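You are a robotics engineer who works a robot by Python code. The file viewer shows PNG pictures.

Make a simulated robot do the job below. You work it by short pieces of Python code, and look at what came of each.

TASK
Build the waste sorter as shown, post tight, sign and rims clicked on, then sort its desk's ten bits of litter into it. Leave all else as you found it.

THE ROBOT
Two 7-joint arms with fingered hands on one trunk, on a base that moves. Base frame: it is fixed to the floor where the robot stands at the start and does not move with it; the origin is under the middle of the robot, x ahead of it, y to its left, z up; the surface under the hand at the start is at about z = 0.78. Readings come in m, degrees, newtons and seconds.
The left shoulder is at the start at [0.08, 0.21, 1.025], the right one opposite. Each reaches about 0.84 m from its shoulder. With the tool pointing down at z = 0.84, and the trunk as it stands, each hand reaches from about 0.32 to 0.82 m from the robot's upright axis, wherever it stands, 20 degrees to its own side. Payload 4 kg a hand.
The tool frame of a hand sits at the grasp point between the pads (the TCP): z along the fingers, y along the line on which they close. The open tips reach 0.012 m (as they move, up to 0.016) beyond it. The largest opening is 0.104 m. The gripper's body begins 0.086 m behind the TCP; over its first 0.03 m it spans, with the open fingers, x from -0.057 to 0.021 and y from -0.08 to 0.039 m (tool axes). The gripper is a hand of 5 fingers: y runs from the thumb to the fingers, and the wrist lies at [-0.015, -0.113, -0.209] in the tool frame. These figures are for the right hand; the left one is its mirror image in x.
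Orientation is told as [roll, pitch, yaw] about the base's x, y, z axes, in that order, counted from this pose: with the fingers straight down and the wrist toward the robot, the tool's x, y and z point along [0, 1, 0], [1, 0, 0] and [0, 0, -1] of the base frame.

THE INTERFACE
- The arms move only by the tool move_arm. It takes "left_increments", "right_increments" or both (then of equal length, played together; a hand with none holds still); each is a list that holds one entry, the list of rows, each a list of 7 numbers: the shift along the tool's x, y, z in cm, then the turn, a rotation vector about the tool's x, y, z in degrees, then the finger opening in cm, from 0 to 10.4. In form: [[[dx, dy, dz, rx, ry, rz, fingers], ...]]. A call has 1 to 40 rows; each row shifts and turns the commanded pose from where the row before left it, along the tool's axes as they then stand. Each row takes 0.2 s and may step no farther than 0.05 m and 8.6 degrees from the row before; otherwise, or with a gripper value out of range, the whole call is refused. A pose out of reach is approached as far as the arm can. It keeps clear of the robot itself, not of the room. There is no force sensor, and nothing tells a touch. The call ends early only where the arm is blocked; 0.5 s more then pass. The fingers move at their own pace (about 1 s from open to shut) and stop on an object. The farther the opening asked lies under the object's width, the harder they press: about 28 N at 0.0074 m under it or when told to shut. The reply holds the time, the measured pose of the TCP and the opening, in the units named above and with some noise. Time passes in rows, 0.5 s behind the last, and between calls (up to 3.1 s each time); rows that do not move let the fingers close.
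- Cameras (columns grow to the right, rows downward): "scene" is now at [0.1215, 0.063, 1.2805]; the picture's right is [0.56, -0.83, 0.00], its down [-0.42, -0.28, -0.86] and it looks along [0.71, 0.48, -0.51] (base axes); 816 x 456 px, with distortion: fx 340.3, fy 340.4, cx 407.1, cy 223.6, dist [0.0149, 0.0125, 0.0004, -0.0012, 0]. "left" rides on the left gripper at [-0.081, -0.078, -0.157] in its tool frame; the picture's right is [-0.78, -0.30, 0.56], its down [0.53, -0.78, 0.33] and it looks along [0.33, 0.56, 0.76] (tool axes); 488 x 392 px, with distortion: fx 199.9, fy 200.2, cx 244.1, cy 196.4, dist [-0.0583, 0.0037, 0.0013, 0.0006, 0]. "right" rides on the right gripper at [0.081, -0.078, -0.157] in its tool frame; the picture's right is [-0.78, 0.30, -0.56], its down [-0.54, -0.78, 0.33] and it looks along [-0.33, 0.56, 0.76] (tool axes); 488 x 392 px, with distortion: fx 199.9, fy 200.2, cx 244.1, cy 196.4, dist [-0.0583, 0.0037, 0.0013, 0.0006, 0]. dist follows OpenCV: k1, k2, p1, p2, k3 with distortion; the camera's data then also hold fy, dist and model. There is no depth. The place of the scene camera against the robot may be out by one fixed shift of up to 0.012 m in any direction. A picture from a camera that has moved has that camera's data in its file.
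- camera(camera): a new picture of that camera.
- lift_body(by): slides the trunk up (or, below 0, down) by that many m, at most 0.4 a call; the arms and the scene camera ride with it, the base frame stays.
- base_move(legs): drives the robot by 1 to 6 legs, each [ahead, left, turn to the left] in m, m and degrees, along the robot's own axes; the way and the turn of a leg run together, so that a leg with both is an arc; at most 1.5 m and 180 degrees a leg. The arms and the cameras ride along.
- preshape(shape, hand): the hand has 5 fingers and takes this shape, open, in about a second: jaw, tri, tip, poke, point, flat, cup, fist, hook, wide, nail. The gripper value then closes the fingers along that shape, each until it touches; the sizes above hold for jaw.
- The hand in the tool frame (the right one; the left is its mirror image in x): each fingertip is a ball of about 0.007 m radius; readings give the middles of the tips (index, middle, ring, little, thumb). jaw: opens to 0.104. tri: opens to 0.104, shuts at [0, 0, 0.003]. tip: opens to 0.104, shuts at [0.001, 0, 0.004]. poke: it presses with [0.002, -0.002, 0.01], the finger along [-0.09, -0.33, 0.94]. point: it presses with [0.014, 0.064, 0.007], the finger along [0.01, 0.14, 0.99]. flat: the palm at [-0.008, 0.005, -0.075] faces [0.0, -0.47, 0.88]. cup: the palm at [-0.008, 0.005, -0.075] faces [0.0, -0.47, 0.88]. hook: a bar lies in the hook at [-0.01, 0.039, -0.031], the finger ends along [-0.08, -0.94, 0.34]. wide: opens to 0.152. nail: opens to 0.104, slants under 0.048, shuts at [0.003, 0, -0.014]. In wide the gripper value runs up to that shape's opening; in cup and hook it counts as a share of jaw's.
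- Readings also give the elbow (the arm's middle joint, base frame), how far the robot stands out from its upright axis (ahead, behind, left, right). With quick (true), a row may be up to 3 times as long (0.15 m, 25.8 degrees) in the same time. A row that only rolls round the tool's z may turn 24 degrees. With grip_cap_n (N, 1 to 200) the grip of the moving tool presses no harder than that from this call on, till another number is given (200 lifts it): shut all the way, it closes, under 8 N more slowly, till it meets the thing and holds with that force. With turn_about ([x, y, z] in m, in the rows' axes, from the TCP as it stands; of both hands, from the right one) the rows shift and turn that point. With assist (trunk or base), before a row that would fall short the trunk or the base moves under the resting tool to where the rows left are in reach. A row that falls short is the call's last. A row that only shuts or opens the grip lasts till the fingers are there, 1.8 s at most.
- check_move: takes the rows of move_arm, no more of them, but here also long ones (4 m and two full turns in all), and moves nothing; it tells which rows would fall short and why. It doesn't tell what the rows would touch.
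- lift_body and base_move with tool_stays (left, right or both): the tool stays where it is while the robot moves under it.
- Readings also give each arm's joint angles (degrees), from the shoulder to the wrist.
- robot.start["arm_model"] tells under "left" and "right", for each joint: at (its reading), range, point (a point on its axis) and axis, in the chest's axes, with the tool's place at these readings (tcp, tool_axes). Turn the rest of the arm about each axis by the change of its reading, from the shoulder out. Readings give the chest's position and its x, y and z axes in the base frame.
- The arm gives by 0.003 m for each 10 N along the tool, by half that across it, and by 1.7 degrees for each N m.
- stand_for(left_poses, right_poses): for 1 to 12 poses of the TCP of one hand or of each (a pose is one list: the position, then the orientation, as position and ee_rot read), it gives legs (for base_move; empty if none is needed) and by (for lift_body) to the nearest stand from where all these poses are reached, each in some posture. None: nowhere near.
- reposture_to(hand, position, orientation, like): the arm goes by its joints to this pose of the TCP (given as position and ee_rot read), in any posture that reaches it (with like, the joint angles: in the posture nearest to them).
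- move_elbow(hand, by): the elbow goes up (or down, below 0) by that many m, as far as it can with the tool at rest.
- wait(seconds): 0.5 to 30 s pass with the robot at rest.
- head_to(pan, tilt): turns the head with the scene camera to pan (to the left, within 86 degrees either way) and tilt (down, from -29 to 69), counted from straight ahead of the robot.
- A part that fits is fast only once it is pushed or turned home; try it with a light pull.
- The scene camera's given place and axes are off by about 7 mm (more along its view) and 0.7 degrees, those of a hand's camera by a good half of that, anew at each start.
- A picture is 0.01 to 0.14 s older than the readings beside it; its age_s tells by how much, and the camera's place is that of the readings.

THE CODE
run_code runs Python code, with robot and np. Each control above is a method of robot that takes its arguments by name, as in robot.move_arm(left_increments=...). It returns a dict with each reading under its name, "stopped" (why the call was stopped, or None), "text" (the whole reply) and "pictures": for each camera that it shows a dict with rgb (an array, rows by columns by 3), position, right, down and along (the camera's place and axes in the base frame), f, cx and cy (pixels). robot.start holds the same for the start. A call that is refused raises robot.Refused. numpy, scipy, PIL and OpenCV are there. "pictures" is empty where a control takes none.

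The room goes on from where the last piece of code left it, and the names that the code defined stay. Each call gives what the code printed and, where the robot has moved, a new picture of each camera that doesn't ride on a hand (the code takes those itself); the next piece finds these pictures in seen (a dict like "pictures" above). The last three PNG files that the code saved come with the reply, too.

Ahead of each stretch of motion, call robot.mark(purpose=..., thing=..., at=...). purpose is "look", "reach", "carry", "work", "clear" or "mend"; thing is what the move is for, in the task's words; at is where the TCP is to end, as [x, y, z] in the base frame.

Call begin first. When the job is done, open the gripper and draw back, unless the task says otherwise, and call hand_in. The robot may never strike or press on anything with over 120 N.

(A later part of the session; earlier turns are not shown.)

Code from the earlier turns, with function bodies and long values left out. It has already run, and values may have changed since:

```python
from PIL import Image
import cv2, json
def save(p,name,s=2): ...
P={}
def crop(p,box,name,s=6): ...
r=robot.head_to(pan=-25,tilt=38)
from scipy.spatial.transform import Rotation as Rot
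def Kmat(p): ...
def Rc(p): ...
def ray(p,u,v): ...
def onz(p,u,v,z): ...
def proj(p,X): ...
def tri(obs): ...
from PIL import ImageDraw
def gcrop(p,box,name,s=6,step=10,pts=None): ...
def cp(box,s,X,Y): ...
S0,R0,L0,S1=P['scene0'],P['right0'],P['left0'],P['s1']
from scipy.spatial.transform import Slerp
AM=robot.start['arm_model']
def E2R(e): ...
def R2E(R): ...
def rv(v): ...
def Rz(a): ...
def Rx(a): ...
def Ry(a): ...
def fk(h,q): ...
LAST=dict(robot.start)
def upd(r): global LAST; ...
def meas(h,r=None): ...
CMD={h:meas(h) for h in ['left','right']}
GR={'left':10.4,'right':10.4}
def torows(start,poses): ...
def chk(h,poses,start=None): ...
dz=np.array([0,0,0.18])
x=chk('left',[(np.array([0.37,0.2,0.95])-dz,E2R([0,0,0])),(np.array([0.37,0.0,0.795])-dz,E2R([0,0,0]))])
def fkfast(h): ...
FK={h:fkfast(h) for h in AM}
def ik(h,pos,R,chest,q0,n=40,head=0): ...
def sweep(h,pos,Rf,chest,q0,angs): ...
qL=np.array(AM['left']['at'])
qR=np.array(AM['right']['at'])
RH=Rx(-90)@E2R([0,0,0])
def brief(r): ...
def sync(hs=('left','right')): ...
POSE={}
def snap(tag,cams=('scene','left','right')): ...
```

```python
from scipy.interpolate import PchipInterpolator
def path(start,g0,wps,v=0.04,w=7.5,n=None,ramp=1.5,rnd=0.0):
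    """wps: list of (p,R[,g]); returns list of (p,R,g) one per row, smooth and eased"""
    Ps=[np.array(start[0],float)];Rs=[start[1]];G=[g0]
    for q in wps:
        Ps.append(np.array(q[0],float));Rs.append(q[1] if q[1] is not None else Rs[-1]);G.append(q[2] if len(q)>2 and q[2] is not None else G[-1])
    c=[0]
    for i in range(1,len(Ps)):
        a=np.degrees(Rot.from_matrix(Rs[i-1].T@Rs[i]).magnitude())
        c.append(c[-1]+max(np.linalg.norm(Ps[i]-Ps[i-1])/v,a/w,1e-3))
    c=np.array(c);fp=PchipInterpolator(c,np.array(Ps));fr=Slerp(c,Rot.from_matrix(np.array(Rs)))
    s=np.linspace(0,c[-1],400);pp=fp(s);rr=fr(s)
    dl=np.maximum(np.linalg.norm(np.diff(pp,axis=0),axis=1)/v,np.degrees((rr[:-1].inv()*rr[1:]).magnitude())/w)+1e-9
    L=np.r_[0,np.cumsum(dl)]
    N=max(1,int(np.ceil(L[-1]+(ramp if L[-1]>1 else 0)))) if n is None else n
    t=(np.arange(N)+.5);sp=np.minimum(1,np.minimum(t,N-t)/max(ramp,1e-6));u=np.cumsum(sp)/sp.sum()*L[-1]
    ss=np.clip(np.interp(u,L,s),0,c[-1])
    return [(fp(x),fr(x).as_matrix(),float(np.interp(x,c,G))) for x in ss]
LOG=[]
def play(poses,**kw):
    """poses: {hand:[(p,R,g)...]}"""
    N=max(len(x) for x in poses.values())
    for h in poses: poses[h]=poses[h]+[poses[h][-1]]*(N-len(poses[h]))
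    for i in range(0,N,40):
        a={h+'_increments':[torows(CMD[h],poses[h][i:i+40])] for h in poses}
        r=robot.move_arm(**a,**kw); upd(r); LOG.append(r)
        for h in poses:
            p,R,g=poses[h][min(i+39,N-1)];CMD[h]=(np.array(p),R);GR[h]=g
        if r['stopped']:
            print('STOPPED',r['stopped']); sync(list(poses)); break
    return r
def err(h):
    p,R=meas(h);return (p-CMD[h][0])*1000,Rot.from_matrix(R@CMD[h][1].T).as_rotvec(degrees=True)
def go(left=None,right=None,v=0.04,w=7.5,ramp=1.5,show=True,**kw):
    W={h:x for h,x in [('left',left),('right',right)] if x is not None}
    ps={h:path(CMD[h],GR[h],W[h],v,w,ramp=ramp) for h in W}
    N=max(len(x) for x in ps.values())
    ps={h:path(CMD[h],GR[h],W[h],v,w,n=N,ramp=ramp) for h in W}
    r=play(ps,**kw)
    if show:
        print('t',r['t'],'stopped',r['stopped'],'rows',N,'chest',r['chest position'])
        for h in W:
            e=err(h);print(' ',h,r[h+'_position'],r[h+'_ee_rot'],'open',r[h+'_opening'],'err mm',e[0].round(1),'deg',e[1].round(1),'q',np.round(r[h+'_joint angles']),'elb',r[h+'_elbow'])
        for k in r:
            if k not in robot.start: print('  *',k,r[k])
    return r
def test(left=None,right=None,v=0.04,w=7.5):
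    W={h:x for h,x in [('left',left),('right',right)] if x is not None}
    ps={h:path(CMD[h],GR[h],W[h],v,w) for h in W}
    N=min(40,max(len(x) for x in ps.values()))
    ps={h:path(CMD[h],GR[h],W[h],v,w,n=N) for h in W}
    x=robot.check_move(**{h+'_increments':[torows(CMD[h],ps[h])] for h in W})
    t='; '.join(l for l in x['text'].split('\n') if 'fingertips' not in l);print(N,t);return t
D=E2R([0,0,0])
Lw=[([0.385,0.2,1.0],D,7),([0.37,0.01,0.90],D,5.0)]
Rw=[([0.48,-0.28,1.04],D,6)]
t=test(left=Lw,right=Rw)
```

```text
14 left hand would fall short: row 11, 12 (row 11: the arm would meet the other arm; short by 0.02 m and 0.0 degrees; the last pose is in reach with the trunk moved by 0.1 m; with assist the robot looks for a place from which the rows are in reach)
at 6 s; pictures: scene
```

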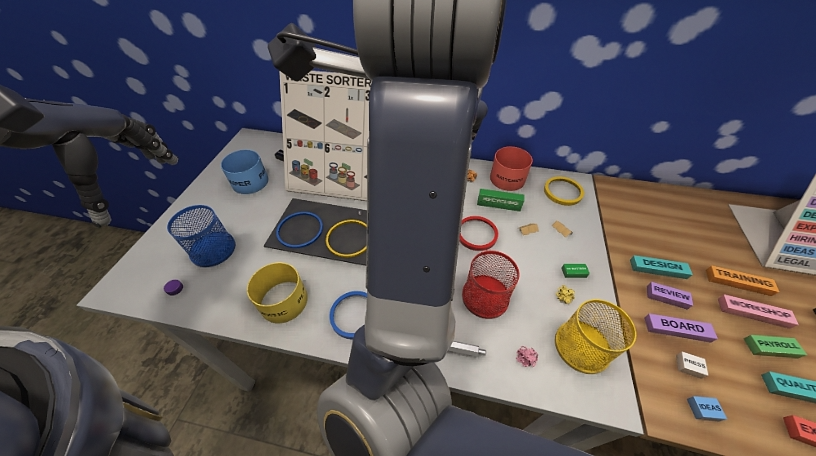

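```python
Rw=[([0.47,-0.33,1.05],D,6)]
t=test(right=Rw)
if 'would fall short: none' in t or 'row' not in t:
    robot.mark(purpose="clear", thing="post", at=[0.47,-0.33,1.05])
    go(right=Rw); snap('3'); save(P['s3'],'a.png'); save(P['r3'],'b.png')
```

```text
12 every row is in reach
at 6 s; pictures: scene
```

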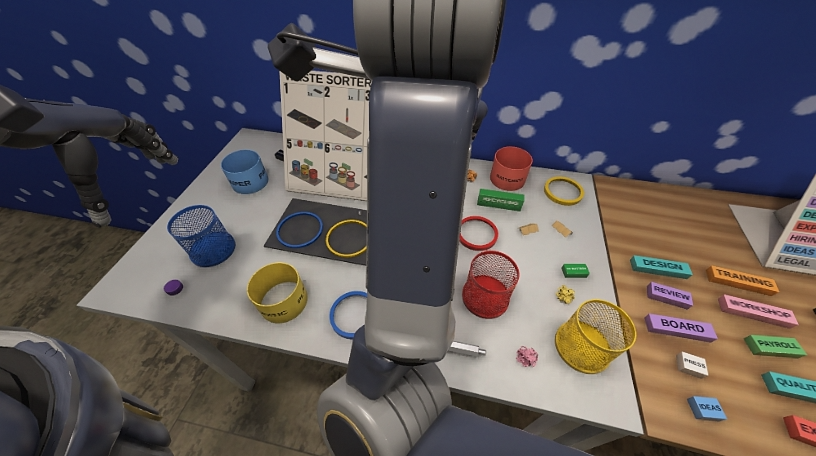

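```python
def ok(t): return 'every row is in reach' in t
robot.mark(purpose="clear", thing="post", at=[0.47,-0.33,1.05])
go(right=Rw); snap('3'); save(P['s3'],'a.png'); save(P['r3'],'b.png')
```

```text
t 9.4 stopped None rows 12 chest [0.0022, 0.0014, 1.2032]
  right [0.4688, -0.3297, 1.0519] [0.0, -0.2, 0.0] open 0.0594 err mm [-1.2  0.3  1.9] deg [-0.  -0.2  0. ] q [ -26.   84.   72.  110.  -52. -101.  -73.] elb [0.3373, -0.0645, 1.1643]
  * right joints allow a turn about the tool's z of [210.0, -130.0]
at 9 s; pictures: scene, a.png, b.png
```

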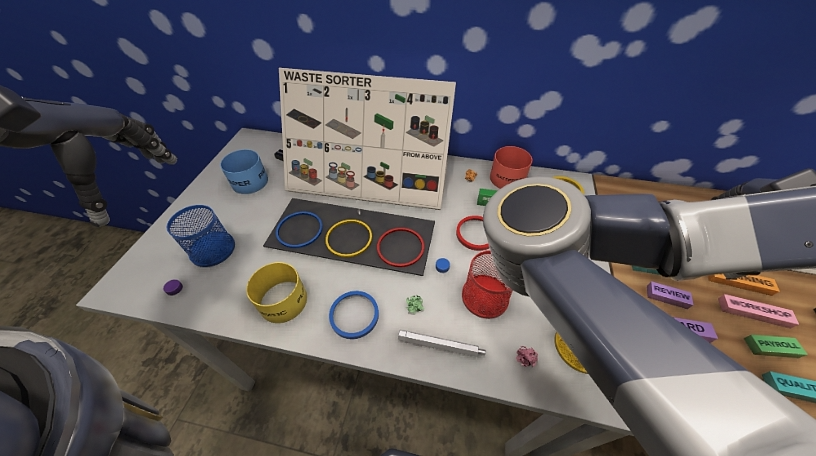

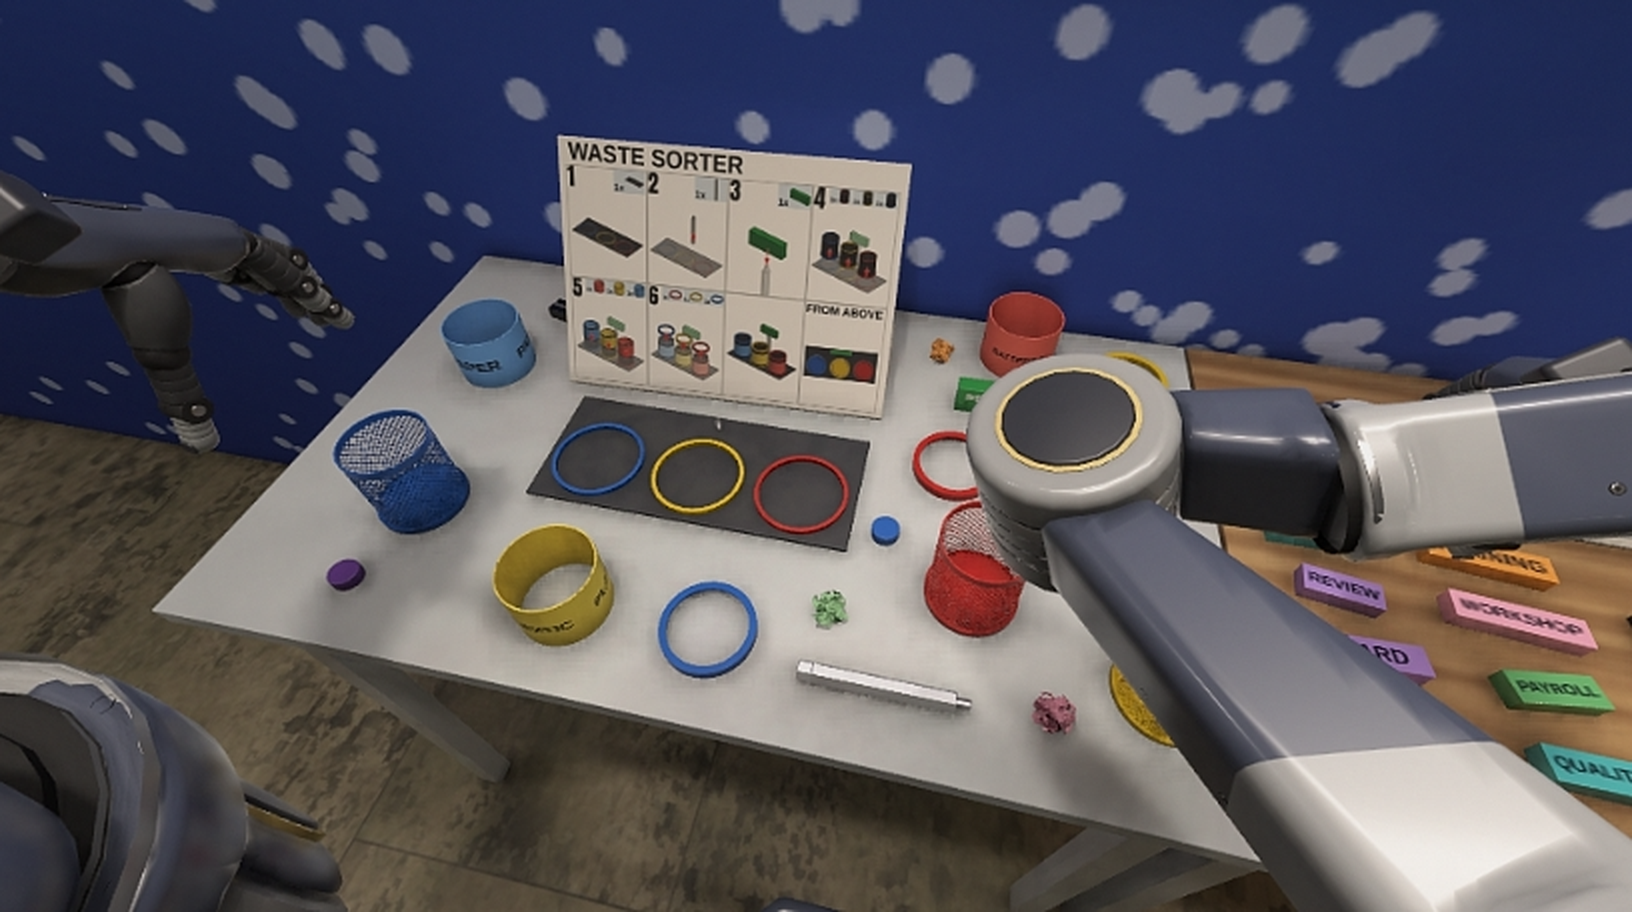

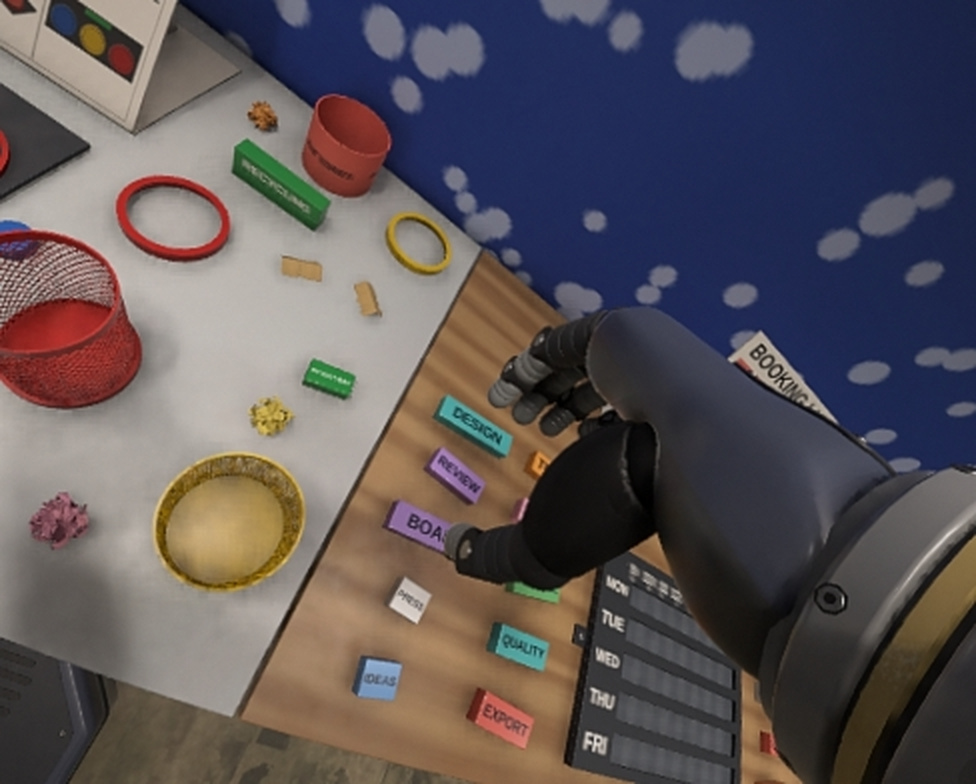

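```python
Lw=[([0.385,0.2,1.0],D,7),([0.37,0.01,0.90],D,5.0),([0.37,0.0,0.795],D,5.0)]
t=test(left=Lw)
ch=np.array(LAST['chest position'])
for tgt in [[0.47,-0.33,1.05],[0.52,-0.25,1.0],[0.55,-0.22,1.0]]:
  for q0 in [[60,75,-60,100,50,-100,60],[30,50,-20,100,20,-100,20]]:
    q,e,pts=ik('right',tgt,D,ch,q0,100);print(tgt,q.round(0),round(e,4),pts[3])
gcrop(P['s3'],(275,60,465,215),'a.png',8)
```

```text
17 every row is in reach
[0.47, -0.33, 1.05] [ 73.  70. -61. 110.  62. -89.  24.] 0.0 [ 0.147  -0.4823  1.093 ]
[0.47, -0.33, 1.05] [  42.   47.  -20.  110.   32. -115.   -0.] 0.0 [ 0.2307 -0.355   0.9863]
[0.52, -0.25, 1.0] [ 58.  68. -71. 106.  50. -84.  36.] 0.0 [ 0.2095 -0.4551  1.0848]
[0.52, -0.25, 1.0] [  31.   42.  -28.  106.   21. -104.    9.] 0.0 [ 0.2351 -0.3148  0.9672]
[0.55, -0.22, 1.0] [ 50.  70. -71. 100.  48. -83.  40.] 0.0 [ 0.2456 -0.4378  1.0958]
[0.55, -0.22, 1.0] [  26.   45.  -29.  100.   19. -101.   13.] 0.0002 [ 0.2566 -0.3061  0.9789]
at 9 s; pictures: scene, a.png
```

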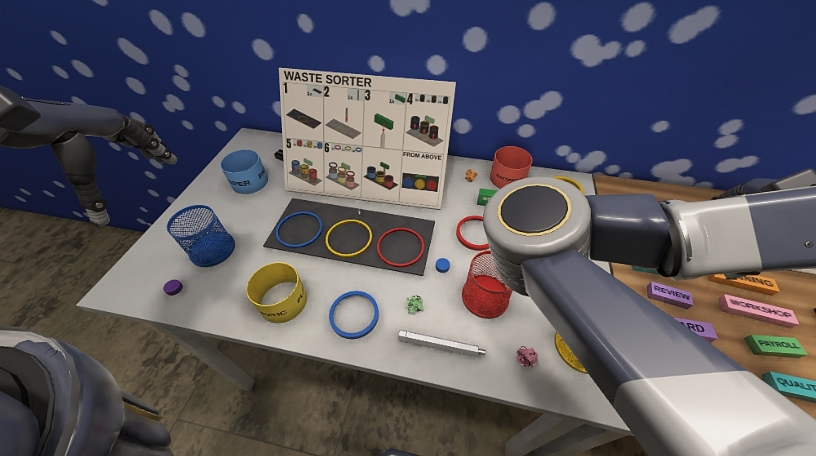

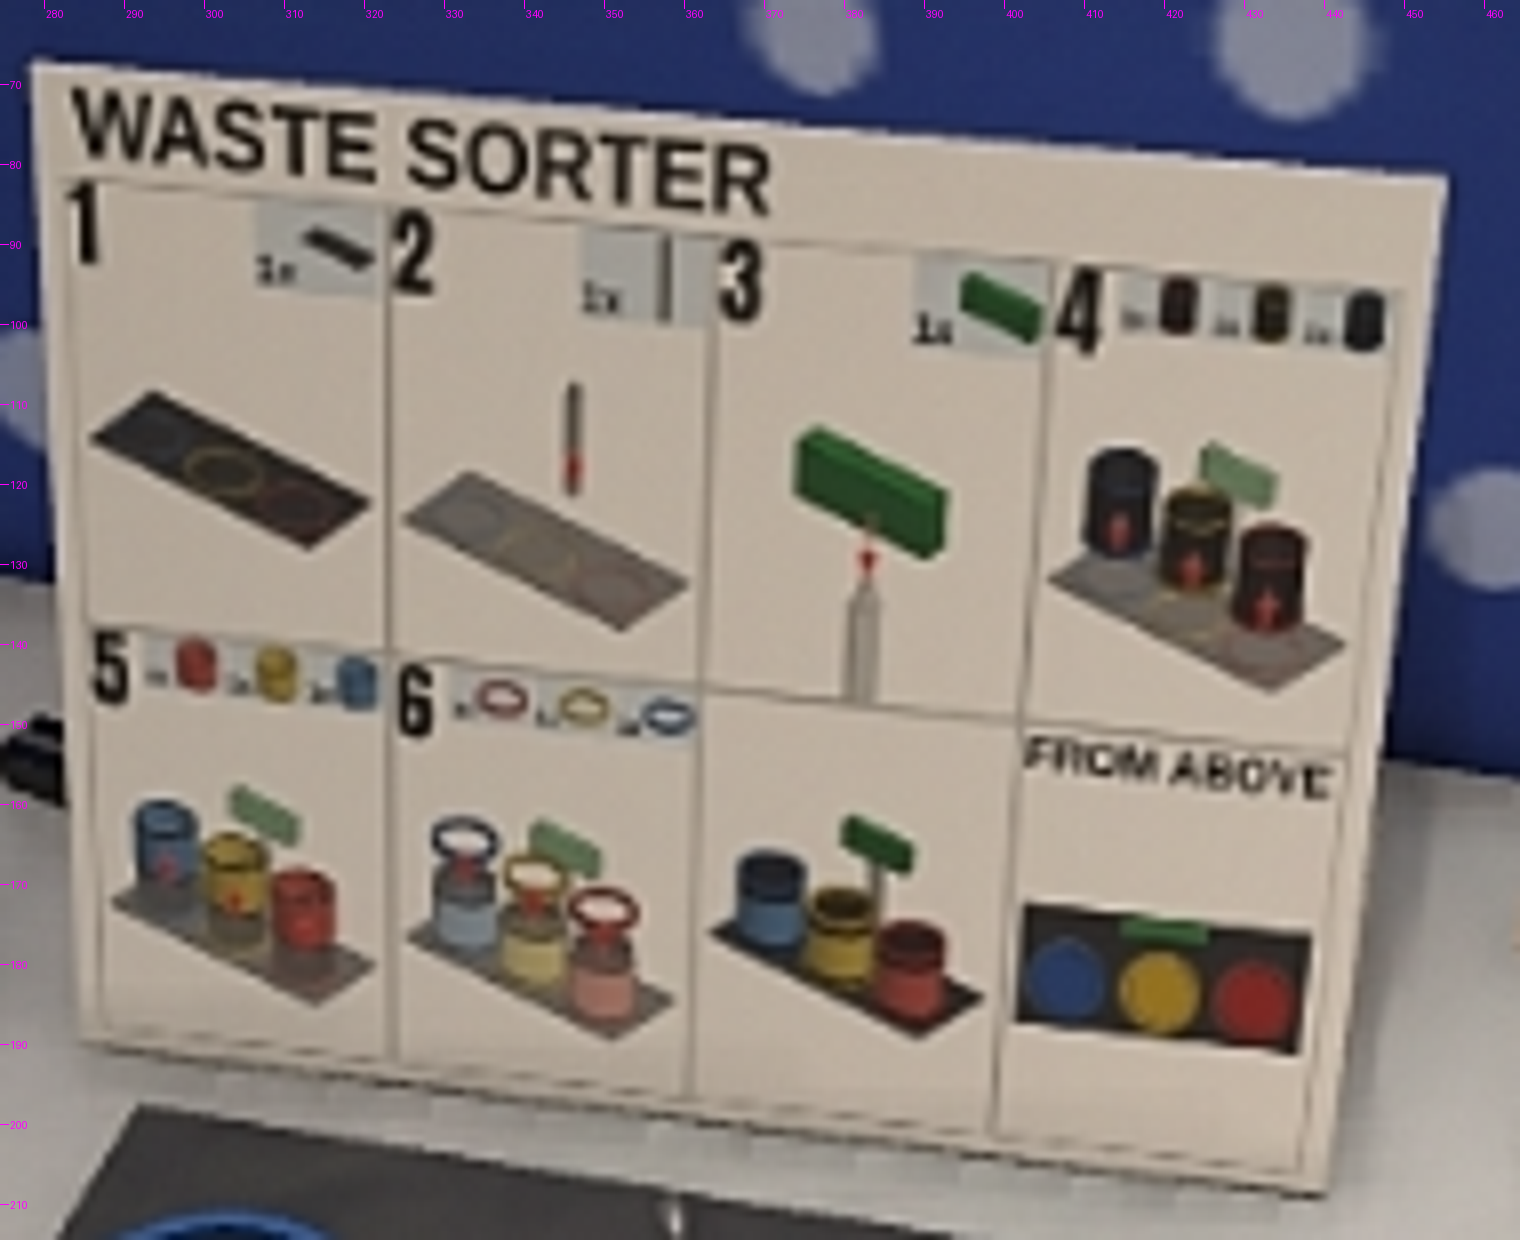

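```python
import sys
POSE['s0']=POSE['l0']=POSE['r0']=robot.start
P['s0'],P['l0'],P['r0']=S0,L0,R0
for k in ['scene0','left0','right0']: P.pop(k,None)
CAL={c:np.zeros(6) for c in 'slr'}; SSH=np.zeros(3); DP={}
def cam(k,cal=None,dp=None,ssh=None):
    p=P[k]; c=(cal if cal is not None else CAL[k[0]]); R=Rc(p)
    o=np.array(p['position'],float)+R@c[:3]; R=R@cv2.Rodrigues(c[3:])[0]
    if k[0]=='s': o=o+(SSH if ssh is None else ssh)
    d=dp if dp is not None else DP.get(k)
    if d is not None: o=o+d[:3]; R=cv2.Rodrigues(d[3:])[0]@R
    q=dict(p);q['position']=o;q['right'],q['down'],q['along']=R.T;q['R']=R;return q
def pj(q,X):
    Xc=(np.atleast_2d(X)-q['position'])@q['R']; z=np.maximum(Xc[:,2],1e-3);x=Xc[:,0]/z;y=Xc[:,1]/z
    k1,k2,p1,p2,_=q['dist'];r2=x*x+y*y;f=1+k1*r2+k2*r2*r2
    return np.c_[q['f']*(x*f+2*p1*x*y+p2*(r2+2*x*x))+q['cx'],q['fy']*(y*f+p1*(r2+2*y*y)+2*p2*x*y)+q['cy']]
def rect(q,O,U,V,hw,hh,res):
    a=np.arange(-hw,hw+res/2,res);b=np.arange(-hh,hh+res/2,res);A,B=np.meshgrid(a,b)
    X=O+A.reshape(-1,1)*U+B.reshape(-1,1)*V;uv=pj(q,X).astype(np.float32)
    Xc=(X-q['position'])@q['R'];bad=(Xc[:,2]<0.02)|(np.hypot(Xc[:,0],Xc[:,1])>1.9*Xc[:,2]);uv[bad]=-10
    im=cv2.remap(q['rgb'],uv[:,0].reshape(A.shape),uv[:,1].reshape(A.shape),cv2.INTER_CUBIC)
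    H,W=q['rgb'].shape[:2];val=((uv[:,0]>1)&(uv[:,0]<W-2)&(uv[:,1]>1)&(uv[:,1]<H-2)).reshape(A.shape)
    return im,val
# planes: origin, U (image right), V (image down)
bU=np.array([0,-1.,0]);bV=np.array([0.70-0.835,0,0.782-1.05]);bV/=np.linalg.norm(bV)
bO=np.array([0.7675,0.268,0.916])
ims=[];ims2=[]
for k in ['s0','s3','l2','r2','l0','r0']:
    ims.append(rect(cam(k),bO,bU,bV,0.24,0.18,0.001)[0])
    ims2.append(rect(cam(k),np.array([0.93,0.2,1.05]),bU,np.array([0,0,-1.]),1.0,0.3,0.003)[0])
Image.fromarray(np.vstack([np.hstack(ims[:3]),np.hstack(ims[3:])])).save('a.png')
Image.fromarray(np.vstack([np.hstack(ims2[i:i+2]) for i in (0,2,4)])).save('b.png')
```

```text
at 9 s; pictures: a.png, b.png
```

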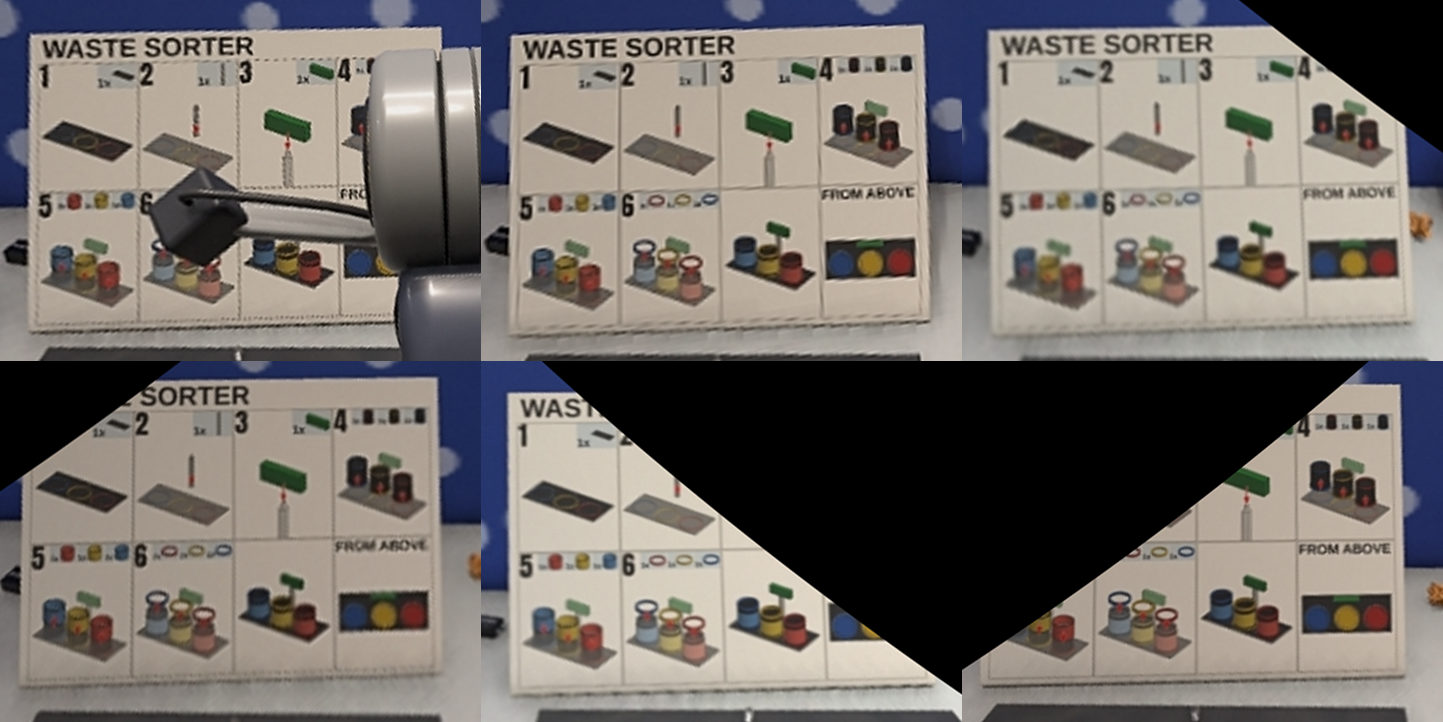

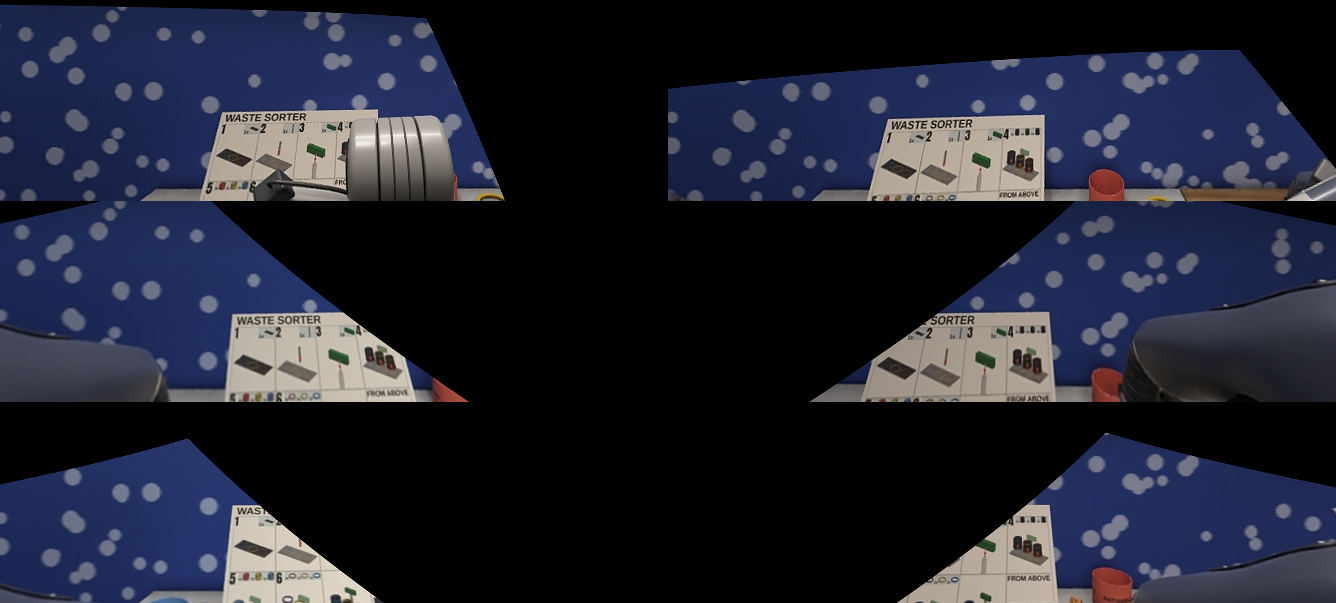

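```python
LM=[]
def addlm(name,ref,X,U,V,hw,hh,res,grp):
    q=cam(ref);uv=pj(q,X)[0]
    LM.append(dict(name=name,ref=ref,uv=uv,X=np.array(X,float),U=np.array(U,float),V=np.array(V,float),hw=hw,hh=hh,res=res,grp=grp,obs={ref:uv}))
def onplane(q,uv,X,N):
    o,d=ray(q,*uv);return o+d*((X-o)@N)/(d@N)
def feat(im):
    g=im.astype(np.float32); return cv2.GaussianBlur(g,(0,0),1.0)
def match(l,k,srch,thr):
    N=np.cross(l['U'],l['V']);qr=cam(l['ref']);O=onplane(qr,l['uv'],l['X'],N)
    T,v=rect(qr,O,l['U'],l['V'],l['hw'],l['hh'],l['res'])
    if not v.all(): return None
    m=int(srch/l['res']);q=cam(k)
    vd=(q['position']-l['X']);
    if abs(vd@N)/np.linalg.norm(vd)<0.3: return None
    I,v=rect(q,l['X'],l['U'],l['V'],l['hw']+m*l['res'],l['hh']+m*l['res'],l['res'])
    if v.mean()<0.5: return None
    T=feat(T);I=feat(I)
    C=cv2.matchTemplate(I,T,cv2.TM_CCOEFF_NORMED);j,i=np.unravel_index(np.argmax(C),C.shape)
    if C[j,i]<thr or j in(0,C.shape[0]-1) or i in(0,C.shape[1]-1): return None
    if not v[j:j+T.shape[0],i:i+T.shape[1]].all(): return None
    sx=.5*(C[j,i-1]-C[j,i+1])/(C[j,i-1]-2*C[j,i]+C[j,i+1]);sy=.5*(C[j-1,i]-C[j+1,i])/(C[j-1,i]-2*C[j,i]+C[j+1,i])
    X=l['X']+(i+sx-m)*l['res']*l['U']+(j+sy-m)*l['res']*l['V']
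    return pj(q,X)[0]
def matchall(keys,srch=0.025,thr=0.85,grps=None):
    for k in keys:
        n=0
        for l in LM:
            if k==l['ref'] or (grps and l['grp'] not in grps): continue
            l['obs'].pop(k,None)
            uv=match(l,k,srch*(1.6 if l['grp']=='wall' else 1),thr)
            if uv is not None: l['obs'][k]=uv;n+=1
        print(k,n,end='; ')
# board landmarks from s3
q=cam('s3');bN=np.cross(bU,bV)
for (u,v) in [(297,76),(322,78),(345,80),(302,116),(342,124),(383,121),(426,124),(428,101),(304,146),(346,148),(304,173),(342,176),(381,176),(420,181),(421,158),(324,93),(364,95)]:
    addlm('b%d_%d'%(u,v),'s3',onplane(q,(u,v),bO,bN),bU,bV,0.036,0.02 if v in(76,78,80,101,146,148,158) else 0.03,0.001,'board')
# wall dots
for ref,dots in [('s0',[(370,102),(348,100),(419,125),(465,103),(313,79),(409,41),(376,36),(325,33),(319,121),(301,49),(253,25),(580,87),(655,127),(589,38),(702,54)]),('s1',[(187,64),(250,28),(340,19),(324,56),(300,121),(273,140),(408,114),(485,71),(385,20),(563,33),(455,104)])]:
    q=cam(ref)
    for u,v in dots: addlm('w%s_%d_%d'%(ref,u,v),ref,onplane(q,(u,v),np.array([0.95,0,0]),np.array([1.,0,0])),bU,[0,0,-1],0.05,0.05,0.002,'wall')
tU,tV=np.array([0,-1.,0]),np.array([-1.,0,0])
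q=cam('s3')
for n,(u,v) in dict(seatB=(299,229.5),seatY=(349,238),seatR=(400.5,246.5)).items():
    addlm(n,'s3',onz(q,u,v,0.787),tU,tV,0.054,0.054,0.001,'seat')
for n,(u,v) in dict(cFL=(292,199),cNL=(264,246),cNR=(423,274),cFR=(434.5,220.5)).items():
    addlm(n,'s3',onz(q,u,v,0.785),tU,tV,0.014,0.014,0.0005,'corner')
KEYS=['s0','s1','s2','s3','l0','l2','l3','r0','r2','r3']
matchall(KEYS)
from scipy.sparse import lil_matrix
def BA(keys,verbose=True):
    global SSH
    L=[l for l in LM if len([k for k in l['obs'] if k in keys])>=2]
    nk=len(keys);x0=np.r_[CAL['s'],CAL['l'],CAL['r'],SSH,np.concatenate([DP.get(k,np.zeros(6)) for k in keys]),np.concatenate([l['X'] for l in L])]
    o1=21;o2=21+6*nk
    idx={k:[i for i,l in enumerate(L) if k in l['obs']] for k in keys}
    uvs={k:np.array([L[i]['obs'][k] for i in idx[k]]) for k in keys}
    sg=np.r_[[.004,.004,.007],[.008]*3,[.0025,.0025,.004],[.005]*3,[.0025,.0025,.004],[.005]*3,[.005]*3,np.tile([.0006]*3+[.0012]*3,nk)]
    def f(x,det=False):
        cal={'s':x[:6],'l':x[6:12],'r':x[12:18]};X=x[o2:].reshape(-1,3);res=[];dd={}
        for j,k in enumerate(keys):
            if not idx[k]: continue
            e=pj(cam(k,cal[k[0]],x[o1+6*j:o1+6*j+6],x[18:21]),X[idx[k]])-uvs[k];dd[k]=e
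            e=e/0.25;n=np.linalg.norm(e,axis=1,keepdims=True)+1e-9;e=e*np.sqrt(2*4*(np.sqrt(1+n*n/4)-1))/n
            res.append(e.ravel())
        if det: return dd
        return np.r_[np.concatenate(res),x[:o2]/sg]
    m=len(f(x0));S=lil_matrix((m,len(x0)));r0=0
    for j,k in enumerate(keys):
        c='slr'.index(k[0])
        for i in idx[k]:
            S[r0:r0+2,6*c:6*c+6]=1;S[r0:r0+2,18:21]=1;S[r0:r0+2,o1+6*j:o1+6*j+6]=1;S[r0:r0+2,o2+3*i:o2+3*i+3]=1;r0+=2
    for i in range(o2): S[r0+i,i]=1
    from scipy.optimize._numdiff import approx_derivative,group_columns
    grp=group_columns(S);x=x0.copy()
    for it in range(12):
        J=approx_derivative(f,x,sparsity=(S,grp),abs_step=1e-6,method='2-point').toarray();r_=f(x)
        H=J.T@J+np.eye(len(x))*10;dx=-np.linalg.solve(H,J.T@r_);x=x+dx
        if abs(dx).max()<2e-5: break
    sd=np.sqrt(np.diag(np.linalg.inv(H)))
    CAL['s'],CAL['l'],CAL['r'],SSH=x[:6],x[6:12],x[12:18],x[18:21]
    for j,k in enumerate(keys): DP[k]=x[o1+6*j:o1+6*j+6]
    for i,l in enumerate(L): l['X']=x[o2+3*i:o2+3*i+3];l['sd']=sd[o2+3*i:o2+3*i+3]
    if verbose:
        print()
        for i,c in enumerate('slr'): print(c,(CAL[c][:3]*1000).round(1),np.degrees(CAL[c][3:]).round(2),'sd',(sd[6*i:6*i+3]*1000).round(1))
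        print('ssh',(SSH*1000).round(1));print({k:round(float(np.median(np.linalg.norm(e,axis=1))),2) for k,e in f(x,True).items()})
        for l in L:
            if l['grp'] in('seat','corner','misc'): print(l['name'],l['X'],(l['sd']*1000).round(1),len(l['obs']))
BA(KEYS);matchall(KEYS,0.008,0.88);BA(KEYS)
print(np.array([l['X'] for l in LM if l['grp']=='wall'])[:,0])
```

```text
s0 15; s1 3; s2 18; s3 8; l0 12; l2 31; l3 31; r0 14; r2 23; r3 5; 
s [-0.9 -0.7 -1.2] [ 0.15 -0.41  0.18] sd [1.2 2.1 1.7]
l [-2.6 -1.3  4.3] [-0.12 -0.2  -0.01] sd [1.9 1.9 2.4]
r [-0.9  2.   0.6] [-0.34  0.03 -0.36] sd [1.9 1.9 2.4]
ssh [-4.  -5.5  2.9]
{'s0': 0.06, 's1': 0.06, 's2': 0.03, 's3': 0.05, 'l0': 0.04, 'l2': 0.03, 'l3': 0.03, 'r0': 0.05, 'r2': 0.08, 'r3': 0.13}
seatB [0.5633 0.3806 0.7978] [2.4 2.  2.8] 5
seatY [0.5634 0.2558 0.7974] [2.3 1.9 2.7] 5
seatR [0.5639 0.1324 0.7977] [2.3 2.  2.7] 4
cFL [0.6612 0.4455 0.79  ] [2.5 2.1 2.8] 8
cNL [0.5074 0.4454 0.788 ] [2.3 2.  2.8] 7
cNR [0.5094 0.0691 0.7874] [2.3 1.9 2.6] 6
cFR [0.6654 0.0694 0.7885] [2.3 2.  2.5] 8
s0 15; s1 3; s2 17; s3 8; l0 15; l2 31; l3 31; r0 16; r2 24; r3 5; 
s [-0.9 -0.8 -1.2] [ 0.14 -0.4   0.19] sd [1.2 2.1 1.7]
l [-2.8 -1.4  4.3] [-0.14 -0.16  0.  ] sd [1.9 1.9 2.4]
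r [-0.9  2.1  0.8] [-0.35  0.03 -0.35] sd [1.9 1.8 2.4]
ssh [-4.1 -5.7  2.8]
{'s0': 0.04, 's1': 0.06, 's2': 0.02, 's3': 0.04, 'l0': 0.05, 'l2': 0.02, 'l3': 0.03, 'r0': 0.05, 'r2': 0.07, 'r3': 0.15}
seatB [0.5638 0.381  0.7968] [2.4 2.  2.7] 7
seatY [0.5638 0.2559 0.7965] [2.3 1.9 2.6] 7
seatR [0.5643 0.1322 0.7966] [2.3 1.9 2.6] 6
cFL [0.6612 0.4454 0.7895] [2.5 2.1 2.8] 8
cNL [0.5075 0.4454 0.7875] [2.3 2.  2.8] 7
cNR [0.5092 0.069  0.7872] [2.2 1.9 2.6] 6
cFR [0.6653 0.0693 0.7883] [2.3 2.  2.5] 8
[0.9414 0.9422 0.95   0.9408 0.941  0.9415 0.9415 0.9414 0.9413 0.9411 0.95   0.95   0.9386 0.95   0.95   0.9386 0.95   0.95   0.9364 0.9373 0.9376 0.9363
 0.9353 0.95   0.9308 0.9363]
at 9 s; pictures: none, as the robot has not moved
```

```python
def top(k,c,z,hw,hh,res,grid=0.01,pts=None):
    """top view: up = +x, left = +y"""
    im,_=rect(cam(k),np.array([c[0],c[1],z]),tU,tV,hw,hh,res);im=Image.fromarray(im);d=ImageDraw.Draw(im)
    for y in np.arange(np.ceil((c[1]-hw)/grid),np.floor((c[1]+hw)/grid)+1)*grid:
        X=(c[1]+hw-y)/res;d.line([(X,0),(X,7)],fill=(255,0,255));d.text((X-10,8),'%d'%round(y*1000),fill=(255,0,255))
    for x in np.arange(np.ceil((c[0]-hh)/grid),np.floor((c[0]+hh)/grid)+1)*grid:
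        Y=(c[0]+hh-x)/res;d.line([(0,Y),(7,Y)],fill=(255,0,255));d.text((9,Y-5),'%d'%round(x*1000),fill=(255,0,255))
    d.text((im.width-40,im.height-14),k,fill=(255,0,255))
    if pts is not None:
        for p in pts:
            X=(c[1]+hw-p[1])/res;Y=(c[0]+hh-p[0])/res;d.ellipse([X-1,Y-1,X+1,Y+1],fill=(0,255,255))
    return np.array(im)
def tile(ims,n,name):
    H=max(i.shape[0] for i in ims);W=max(i.shape[1] for i in ims)
    ims=[np.pad(i,((0,H-i.shape[0]+2),(0,W-i.shape[1]+2),(0,0))) for i in ims]
    while len(ims)%n: ims.append(np.zeros_like(ims[0]))
    Image.fromarray(np.vstack([np.hstack(ims[i:i+n]) for i in range(0,len(ims),n)])).save(name)
tile([top(k,(0.37,0.005),0.793,0.11,0.025,0.00016) for k in ['s3','r2','r0','s1']],1,'a.png')
```

```text
at 9 s; pictures: a.png
```

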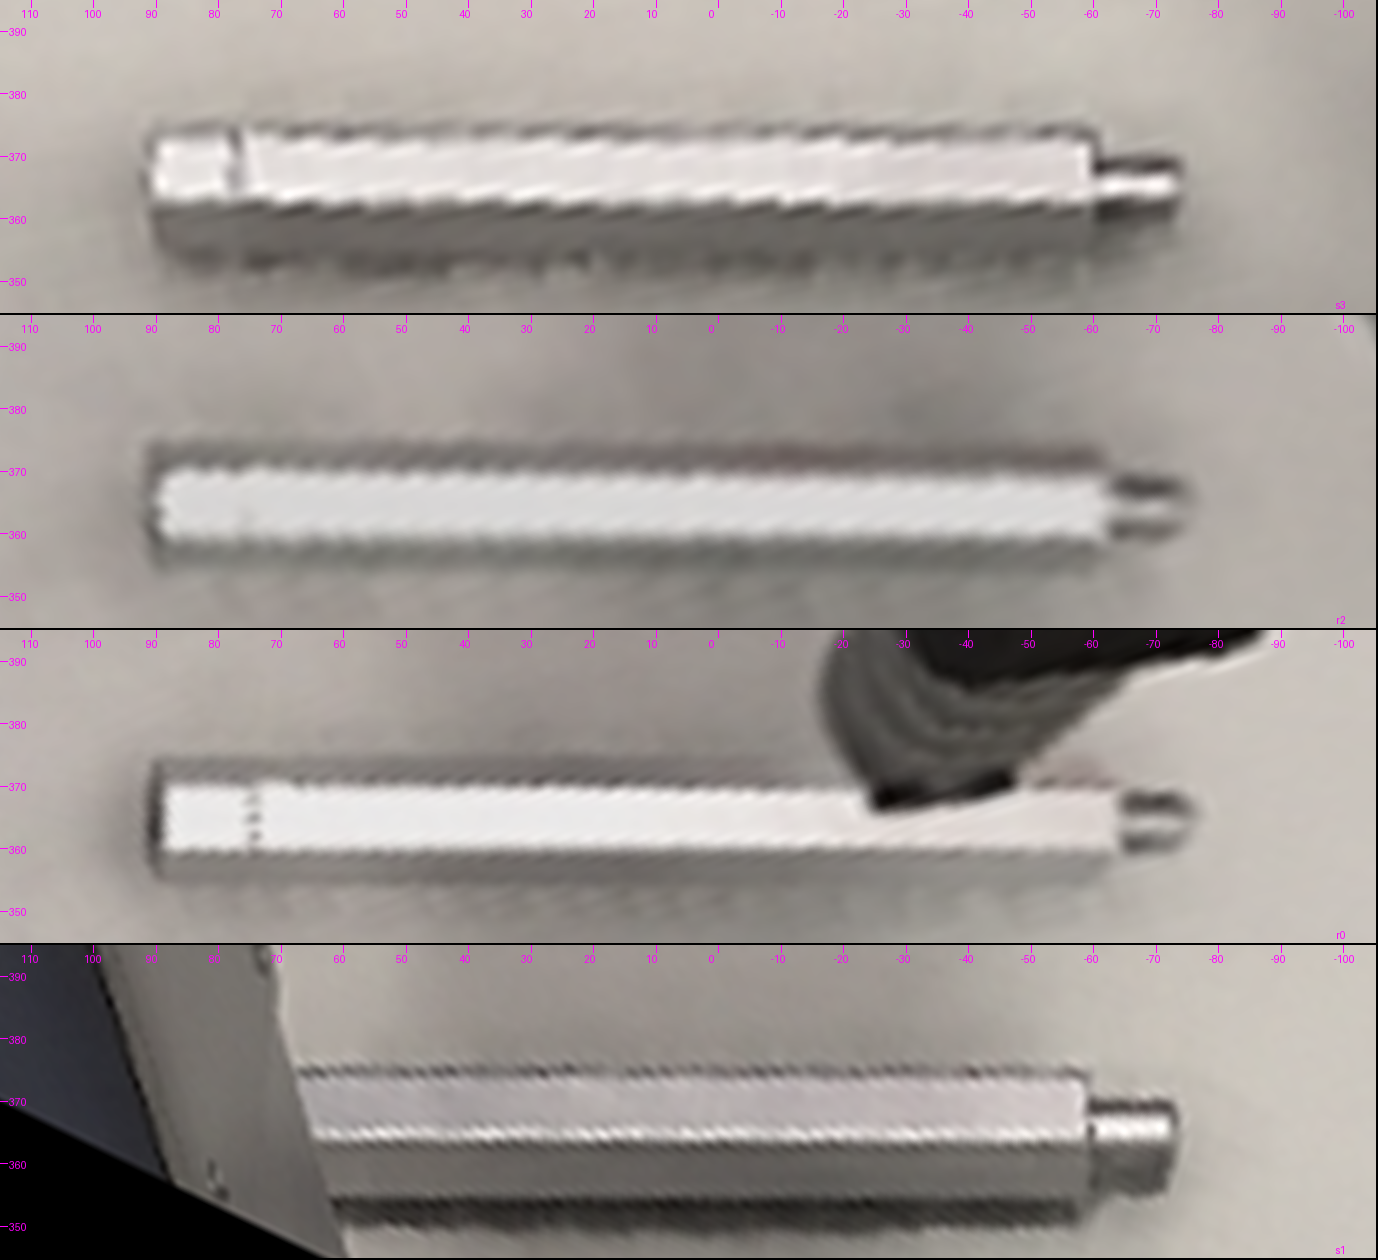

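```python
print(LAST['right_fingertips'])
Lw=[([0.372,0.17,1.0],D,7),([0.3645,-0.008,0.86],D,4.2)]
if ok(test(left=Lw)):
    robot.mark(purpose="reach", thing="post", at=[0.3645,-0.008,0.797])
    go(left=Lw); snap('4'); save(P['l4'],'a.png'); print(LAST['left_fingertips'])
```

```text
[[0.0059, 0.0362, 0.0049], [-0.0109, 0.0368, 0.0042], [-0.027, 0.0378, -0.0001], [-0.0427, 0.0391, -0.0126], [-0.0006, -0.0385, 0.003]]
15 every row is in reach
t 13.6 stopped None rows 15 chest [0.0028, -0.0004, 1.2042]
  left [0.3632, -0.0059, 0.8602] [-0.2, 0.1, 0.0] open 0.0422 err mm [-1.3  2.1  0.2] deg [-0.2  0.1  0. ] q [  17.   53. -101.  114.   15. -100.   93.] elb [0.3044, 0.3014, 1.0263]
  * left joints allow a turn about the tool's z of [80.0, -20.0]
[[-0.0059, 0.0277, 0.0041], [0.0112, 0.0286, 0.0034], [0.027, 0.0294, 0.0], [0.043, 0.0311, -0.0125], [-0.0003, -0.0291, 0.0025]]
at 14 s; pictures: scene, a.png
```

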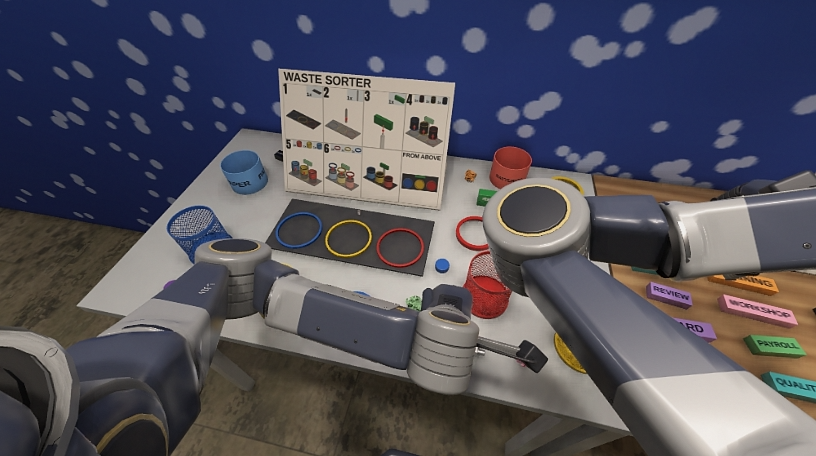

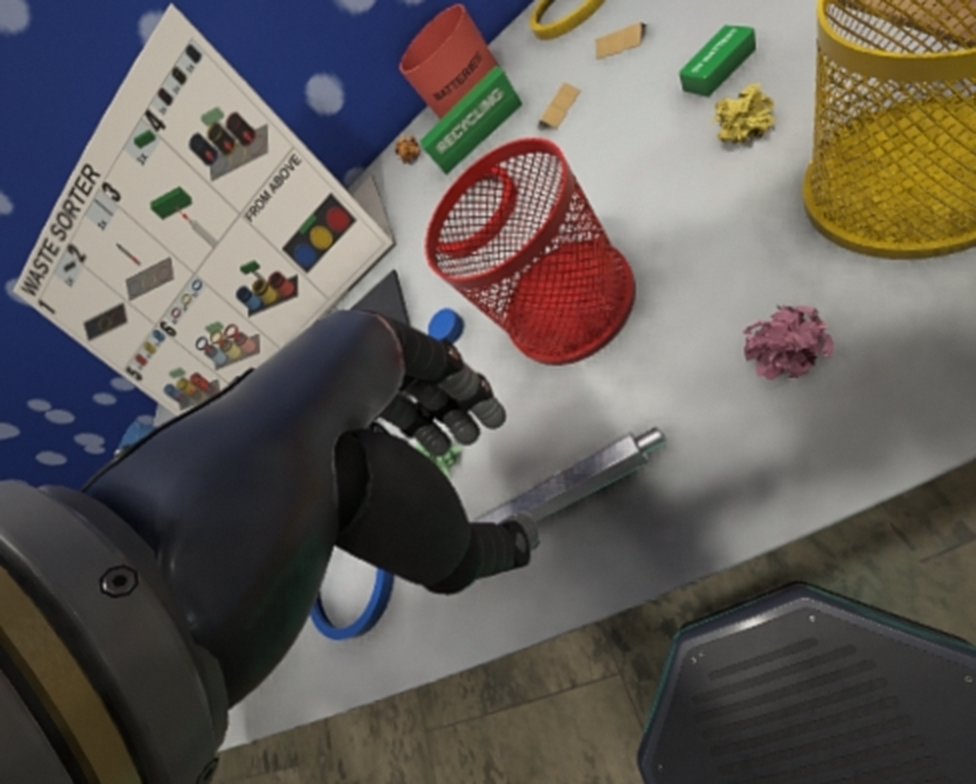

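```python
for i in range(4):
    x=robot.camera(camera='left');print(x['pictures']['left']['position'],x['pictures']['left']['along'],x['taken'])
for k in ['l0','l2','l3','l4','r0','r2','r3']:
    h={'l':'left','r':'right'}[k[0]];p,R=meas(h,POSE[k]);print(k,R.T@(P[k]['position']-p),(R.T@Rc(P[k]))[:,2],(R.T@Rc(P[k]))[:,0])
KEYS+=['l4','s4'];matchall(['l4','s4'],0.015,0.85);BA(KEYS)
def tips(h,r=None):
    r=r or LAST;p,R=meas(h,r);return p+np.array(r[h+'_fingertips'])@R.T
def ballpts(q,C,rad,n=16):
    out=[]
    for c in np.atleast_2d(C):
        d=c-q['position'];d/=np.linalg.norm(d);a=np.cross(d,[0,0,1.]);a/=np.linalg.norm(a);b=np.cross(d,a)
        out+=[c+rad*(np.cos(t)*a+np.sin(t)*b) for t in np.linspace(0,2*np.pi,n,endpoint=False)]
    return np.array(out)
q=cam('l4')
post=np.array([[0.3643+dx,y,0.795+dz] for y in np.linspace(-0.06,0.09,16) for dx,dz in [(-.0098,0),(-.0049,.0085),(.0049,.0085),(.0098,0)]])
gcrop(q,(190,170,350,300),'a.png',9,pts=np.r_[pj(q,ballpts(q,tips('left'),0.007)),pj(q,post)])
```

```text
[ 0.2856 -0.0874  1.0181] [ 0.5544  0.3335 -0.7624] 
[ 0.2856 -0.0874  1.0181] [ 0.5544  0.3335 -0.7624] 
[ 0.2856 -0.0874  1.0181] [ 0.5544  0.3335 -0.7624] 
[ 0.2856 -0.0874  1.0181] [ 0.5544  0.3335 -0.7624] 
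l0 [-0.0812 -0.0798 -0.1559] [0.3364 0.5565 0.7597] [-0.7743 -0.2957  0.5594]
l2 [-0.0803 -0.076  -0.1551] [0.3376 0.5553 0.76  ] [-0.7745 -0.2949  0.5596]
l3 [-0.0803 -0.076  -0.1552] [0.3376 0.5553 0.76  ] [-0.7746 -0.295   0.5595]
l4 [-0.0821 -0.0779 -0.1575] [0.3362 0.5558 0.7603] [-0.7746 -0.296   0.5589]
r0 [ 0.0817 -0.0784 -0.1574] [-0.334   0.5569  0.7604] [-0.7762  0.2951 -0.5571]
r2 [ 0.0822 -0.0784 -0.1569] [-0.3358  0.5565  0.76  ] [-0.7761  0.2938 -0.558 ]
r3 [ 0.0802 -0.0777 -0.1574] [-0.3315  0.556   0.7623] [-0.7769  0.2976 -0.5548]
l4 17; s4 32; 
s [-1.  -0.6 -1.1] [ 0.14 -0.41  0.12] sd [1.1 2.  1.7]
l [-2.5 -1.   4.5] [-0.12 -0.15 -0.06] sd [1.8 1.8 2.4]
r [-0.8  1.8  0.7] [-0.33  0.06 -0.41] sd [1.8 1.8 2.4]
ssh [-3.8 -5.7  3.3]
{'s0': 0.04, 's1': 0.08, 's2': 0.02, 's3': 0.04, 'l0': 0.06, 'l2': 0.03, 'l3': 0.03, 'r0': 0.06, 'r2': 0.08, 'r3': 0.15, 'l4': 0.05, 's4': 0.05}
seatB [0.5636 0.3807 0.7972] [2.2 1.9 2.5] 8
seatY [0.5638 0.2558 0.7969] [2.2 1.9 2.4] 8
seatR [0.5645 0.1321 0.797 ] [2.2 1.9 2.4] 7
cFL [0.6609 0.4451 0.7899] [2.3 2.  2.5] 9
cNL [0.5074 0.4449 0.7879] [2.2 1.9 2.6] 8
cNR [0.5095 0.0689 0.7875] [2.2 1.9 2.4] 7
cFR [0.6656 0.0691 0.7887] [2.2 1.9 2.3] 10
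at 14 s; pictures: a.png
```

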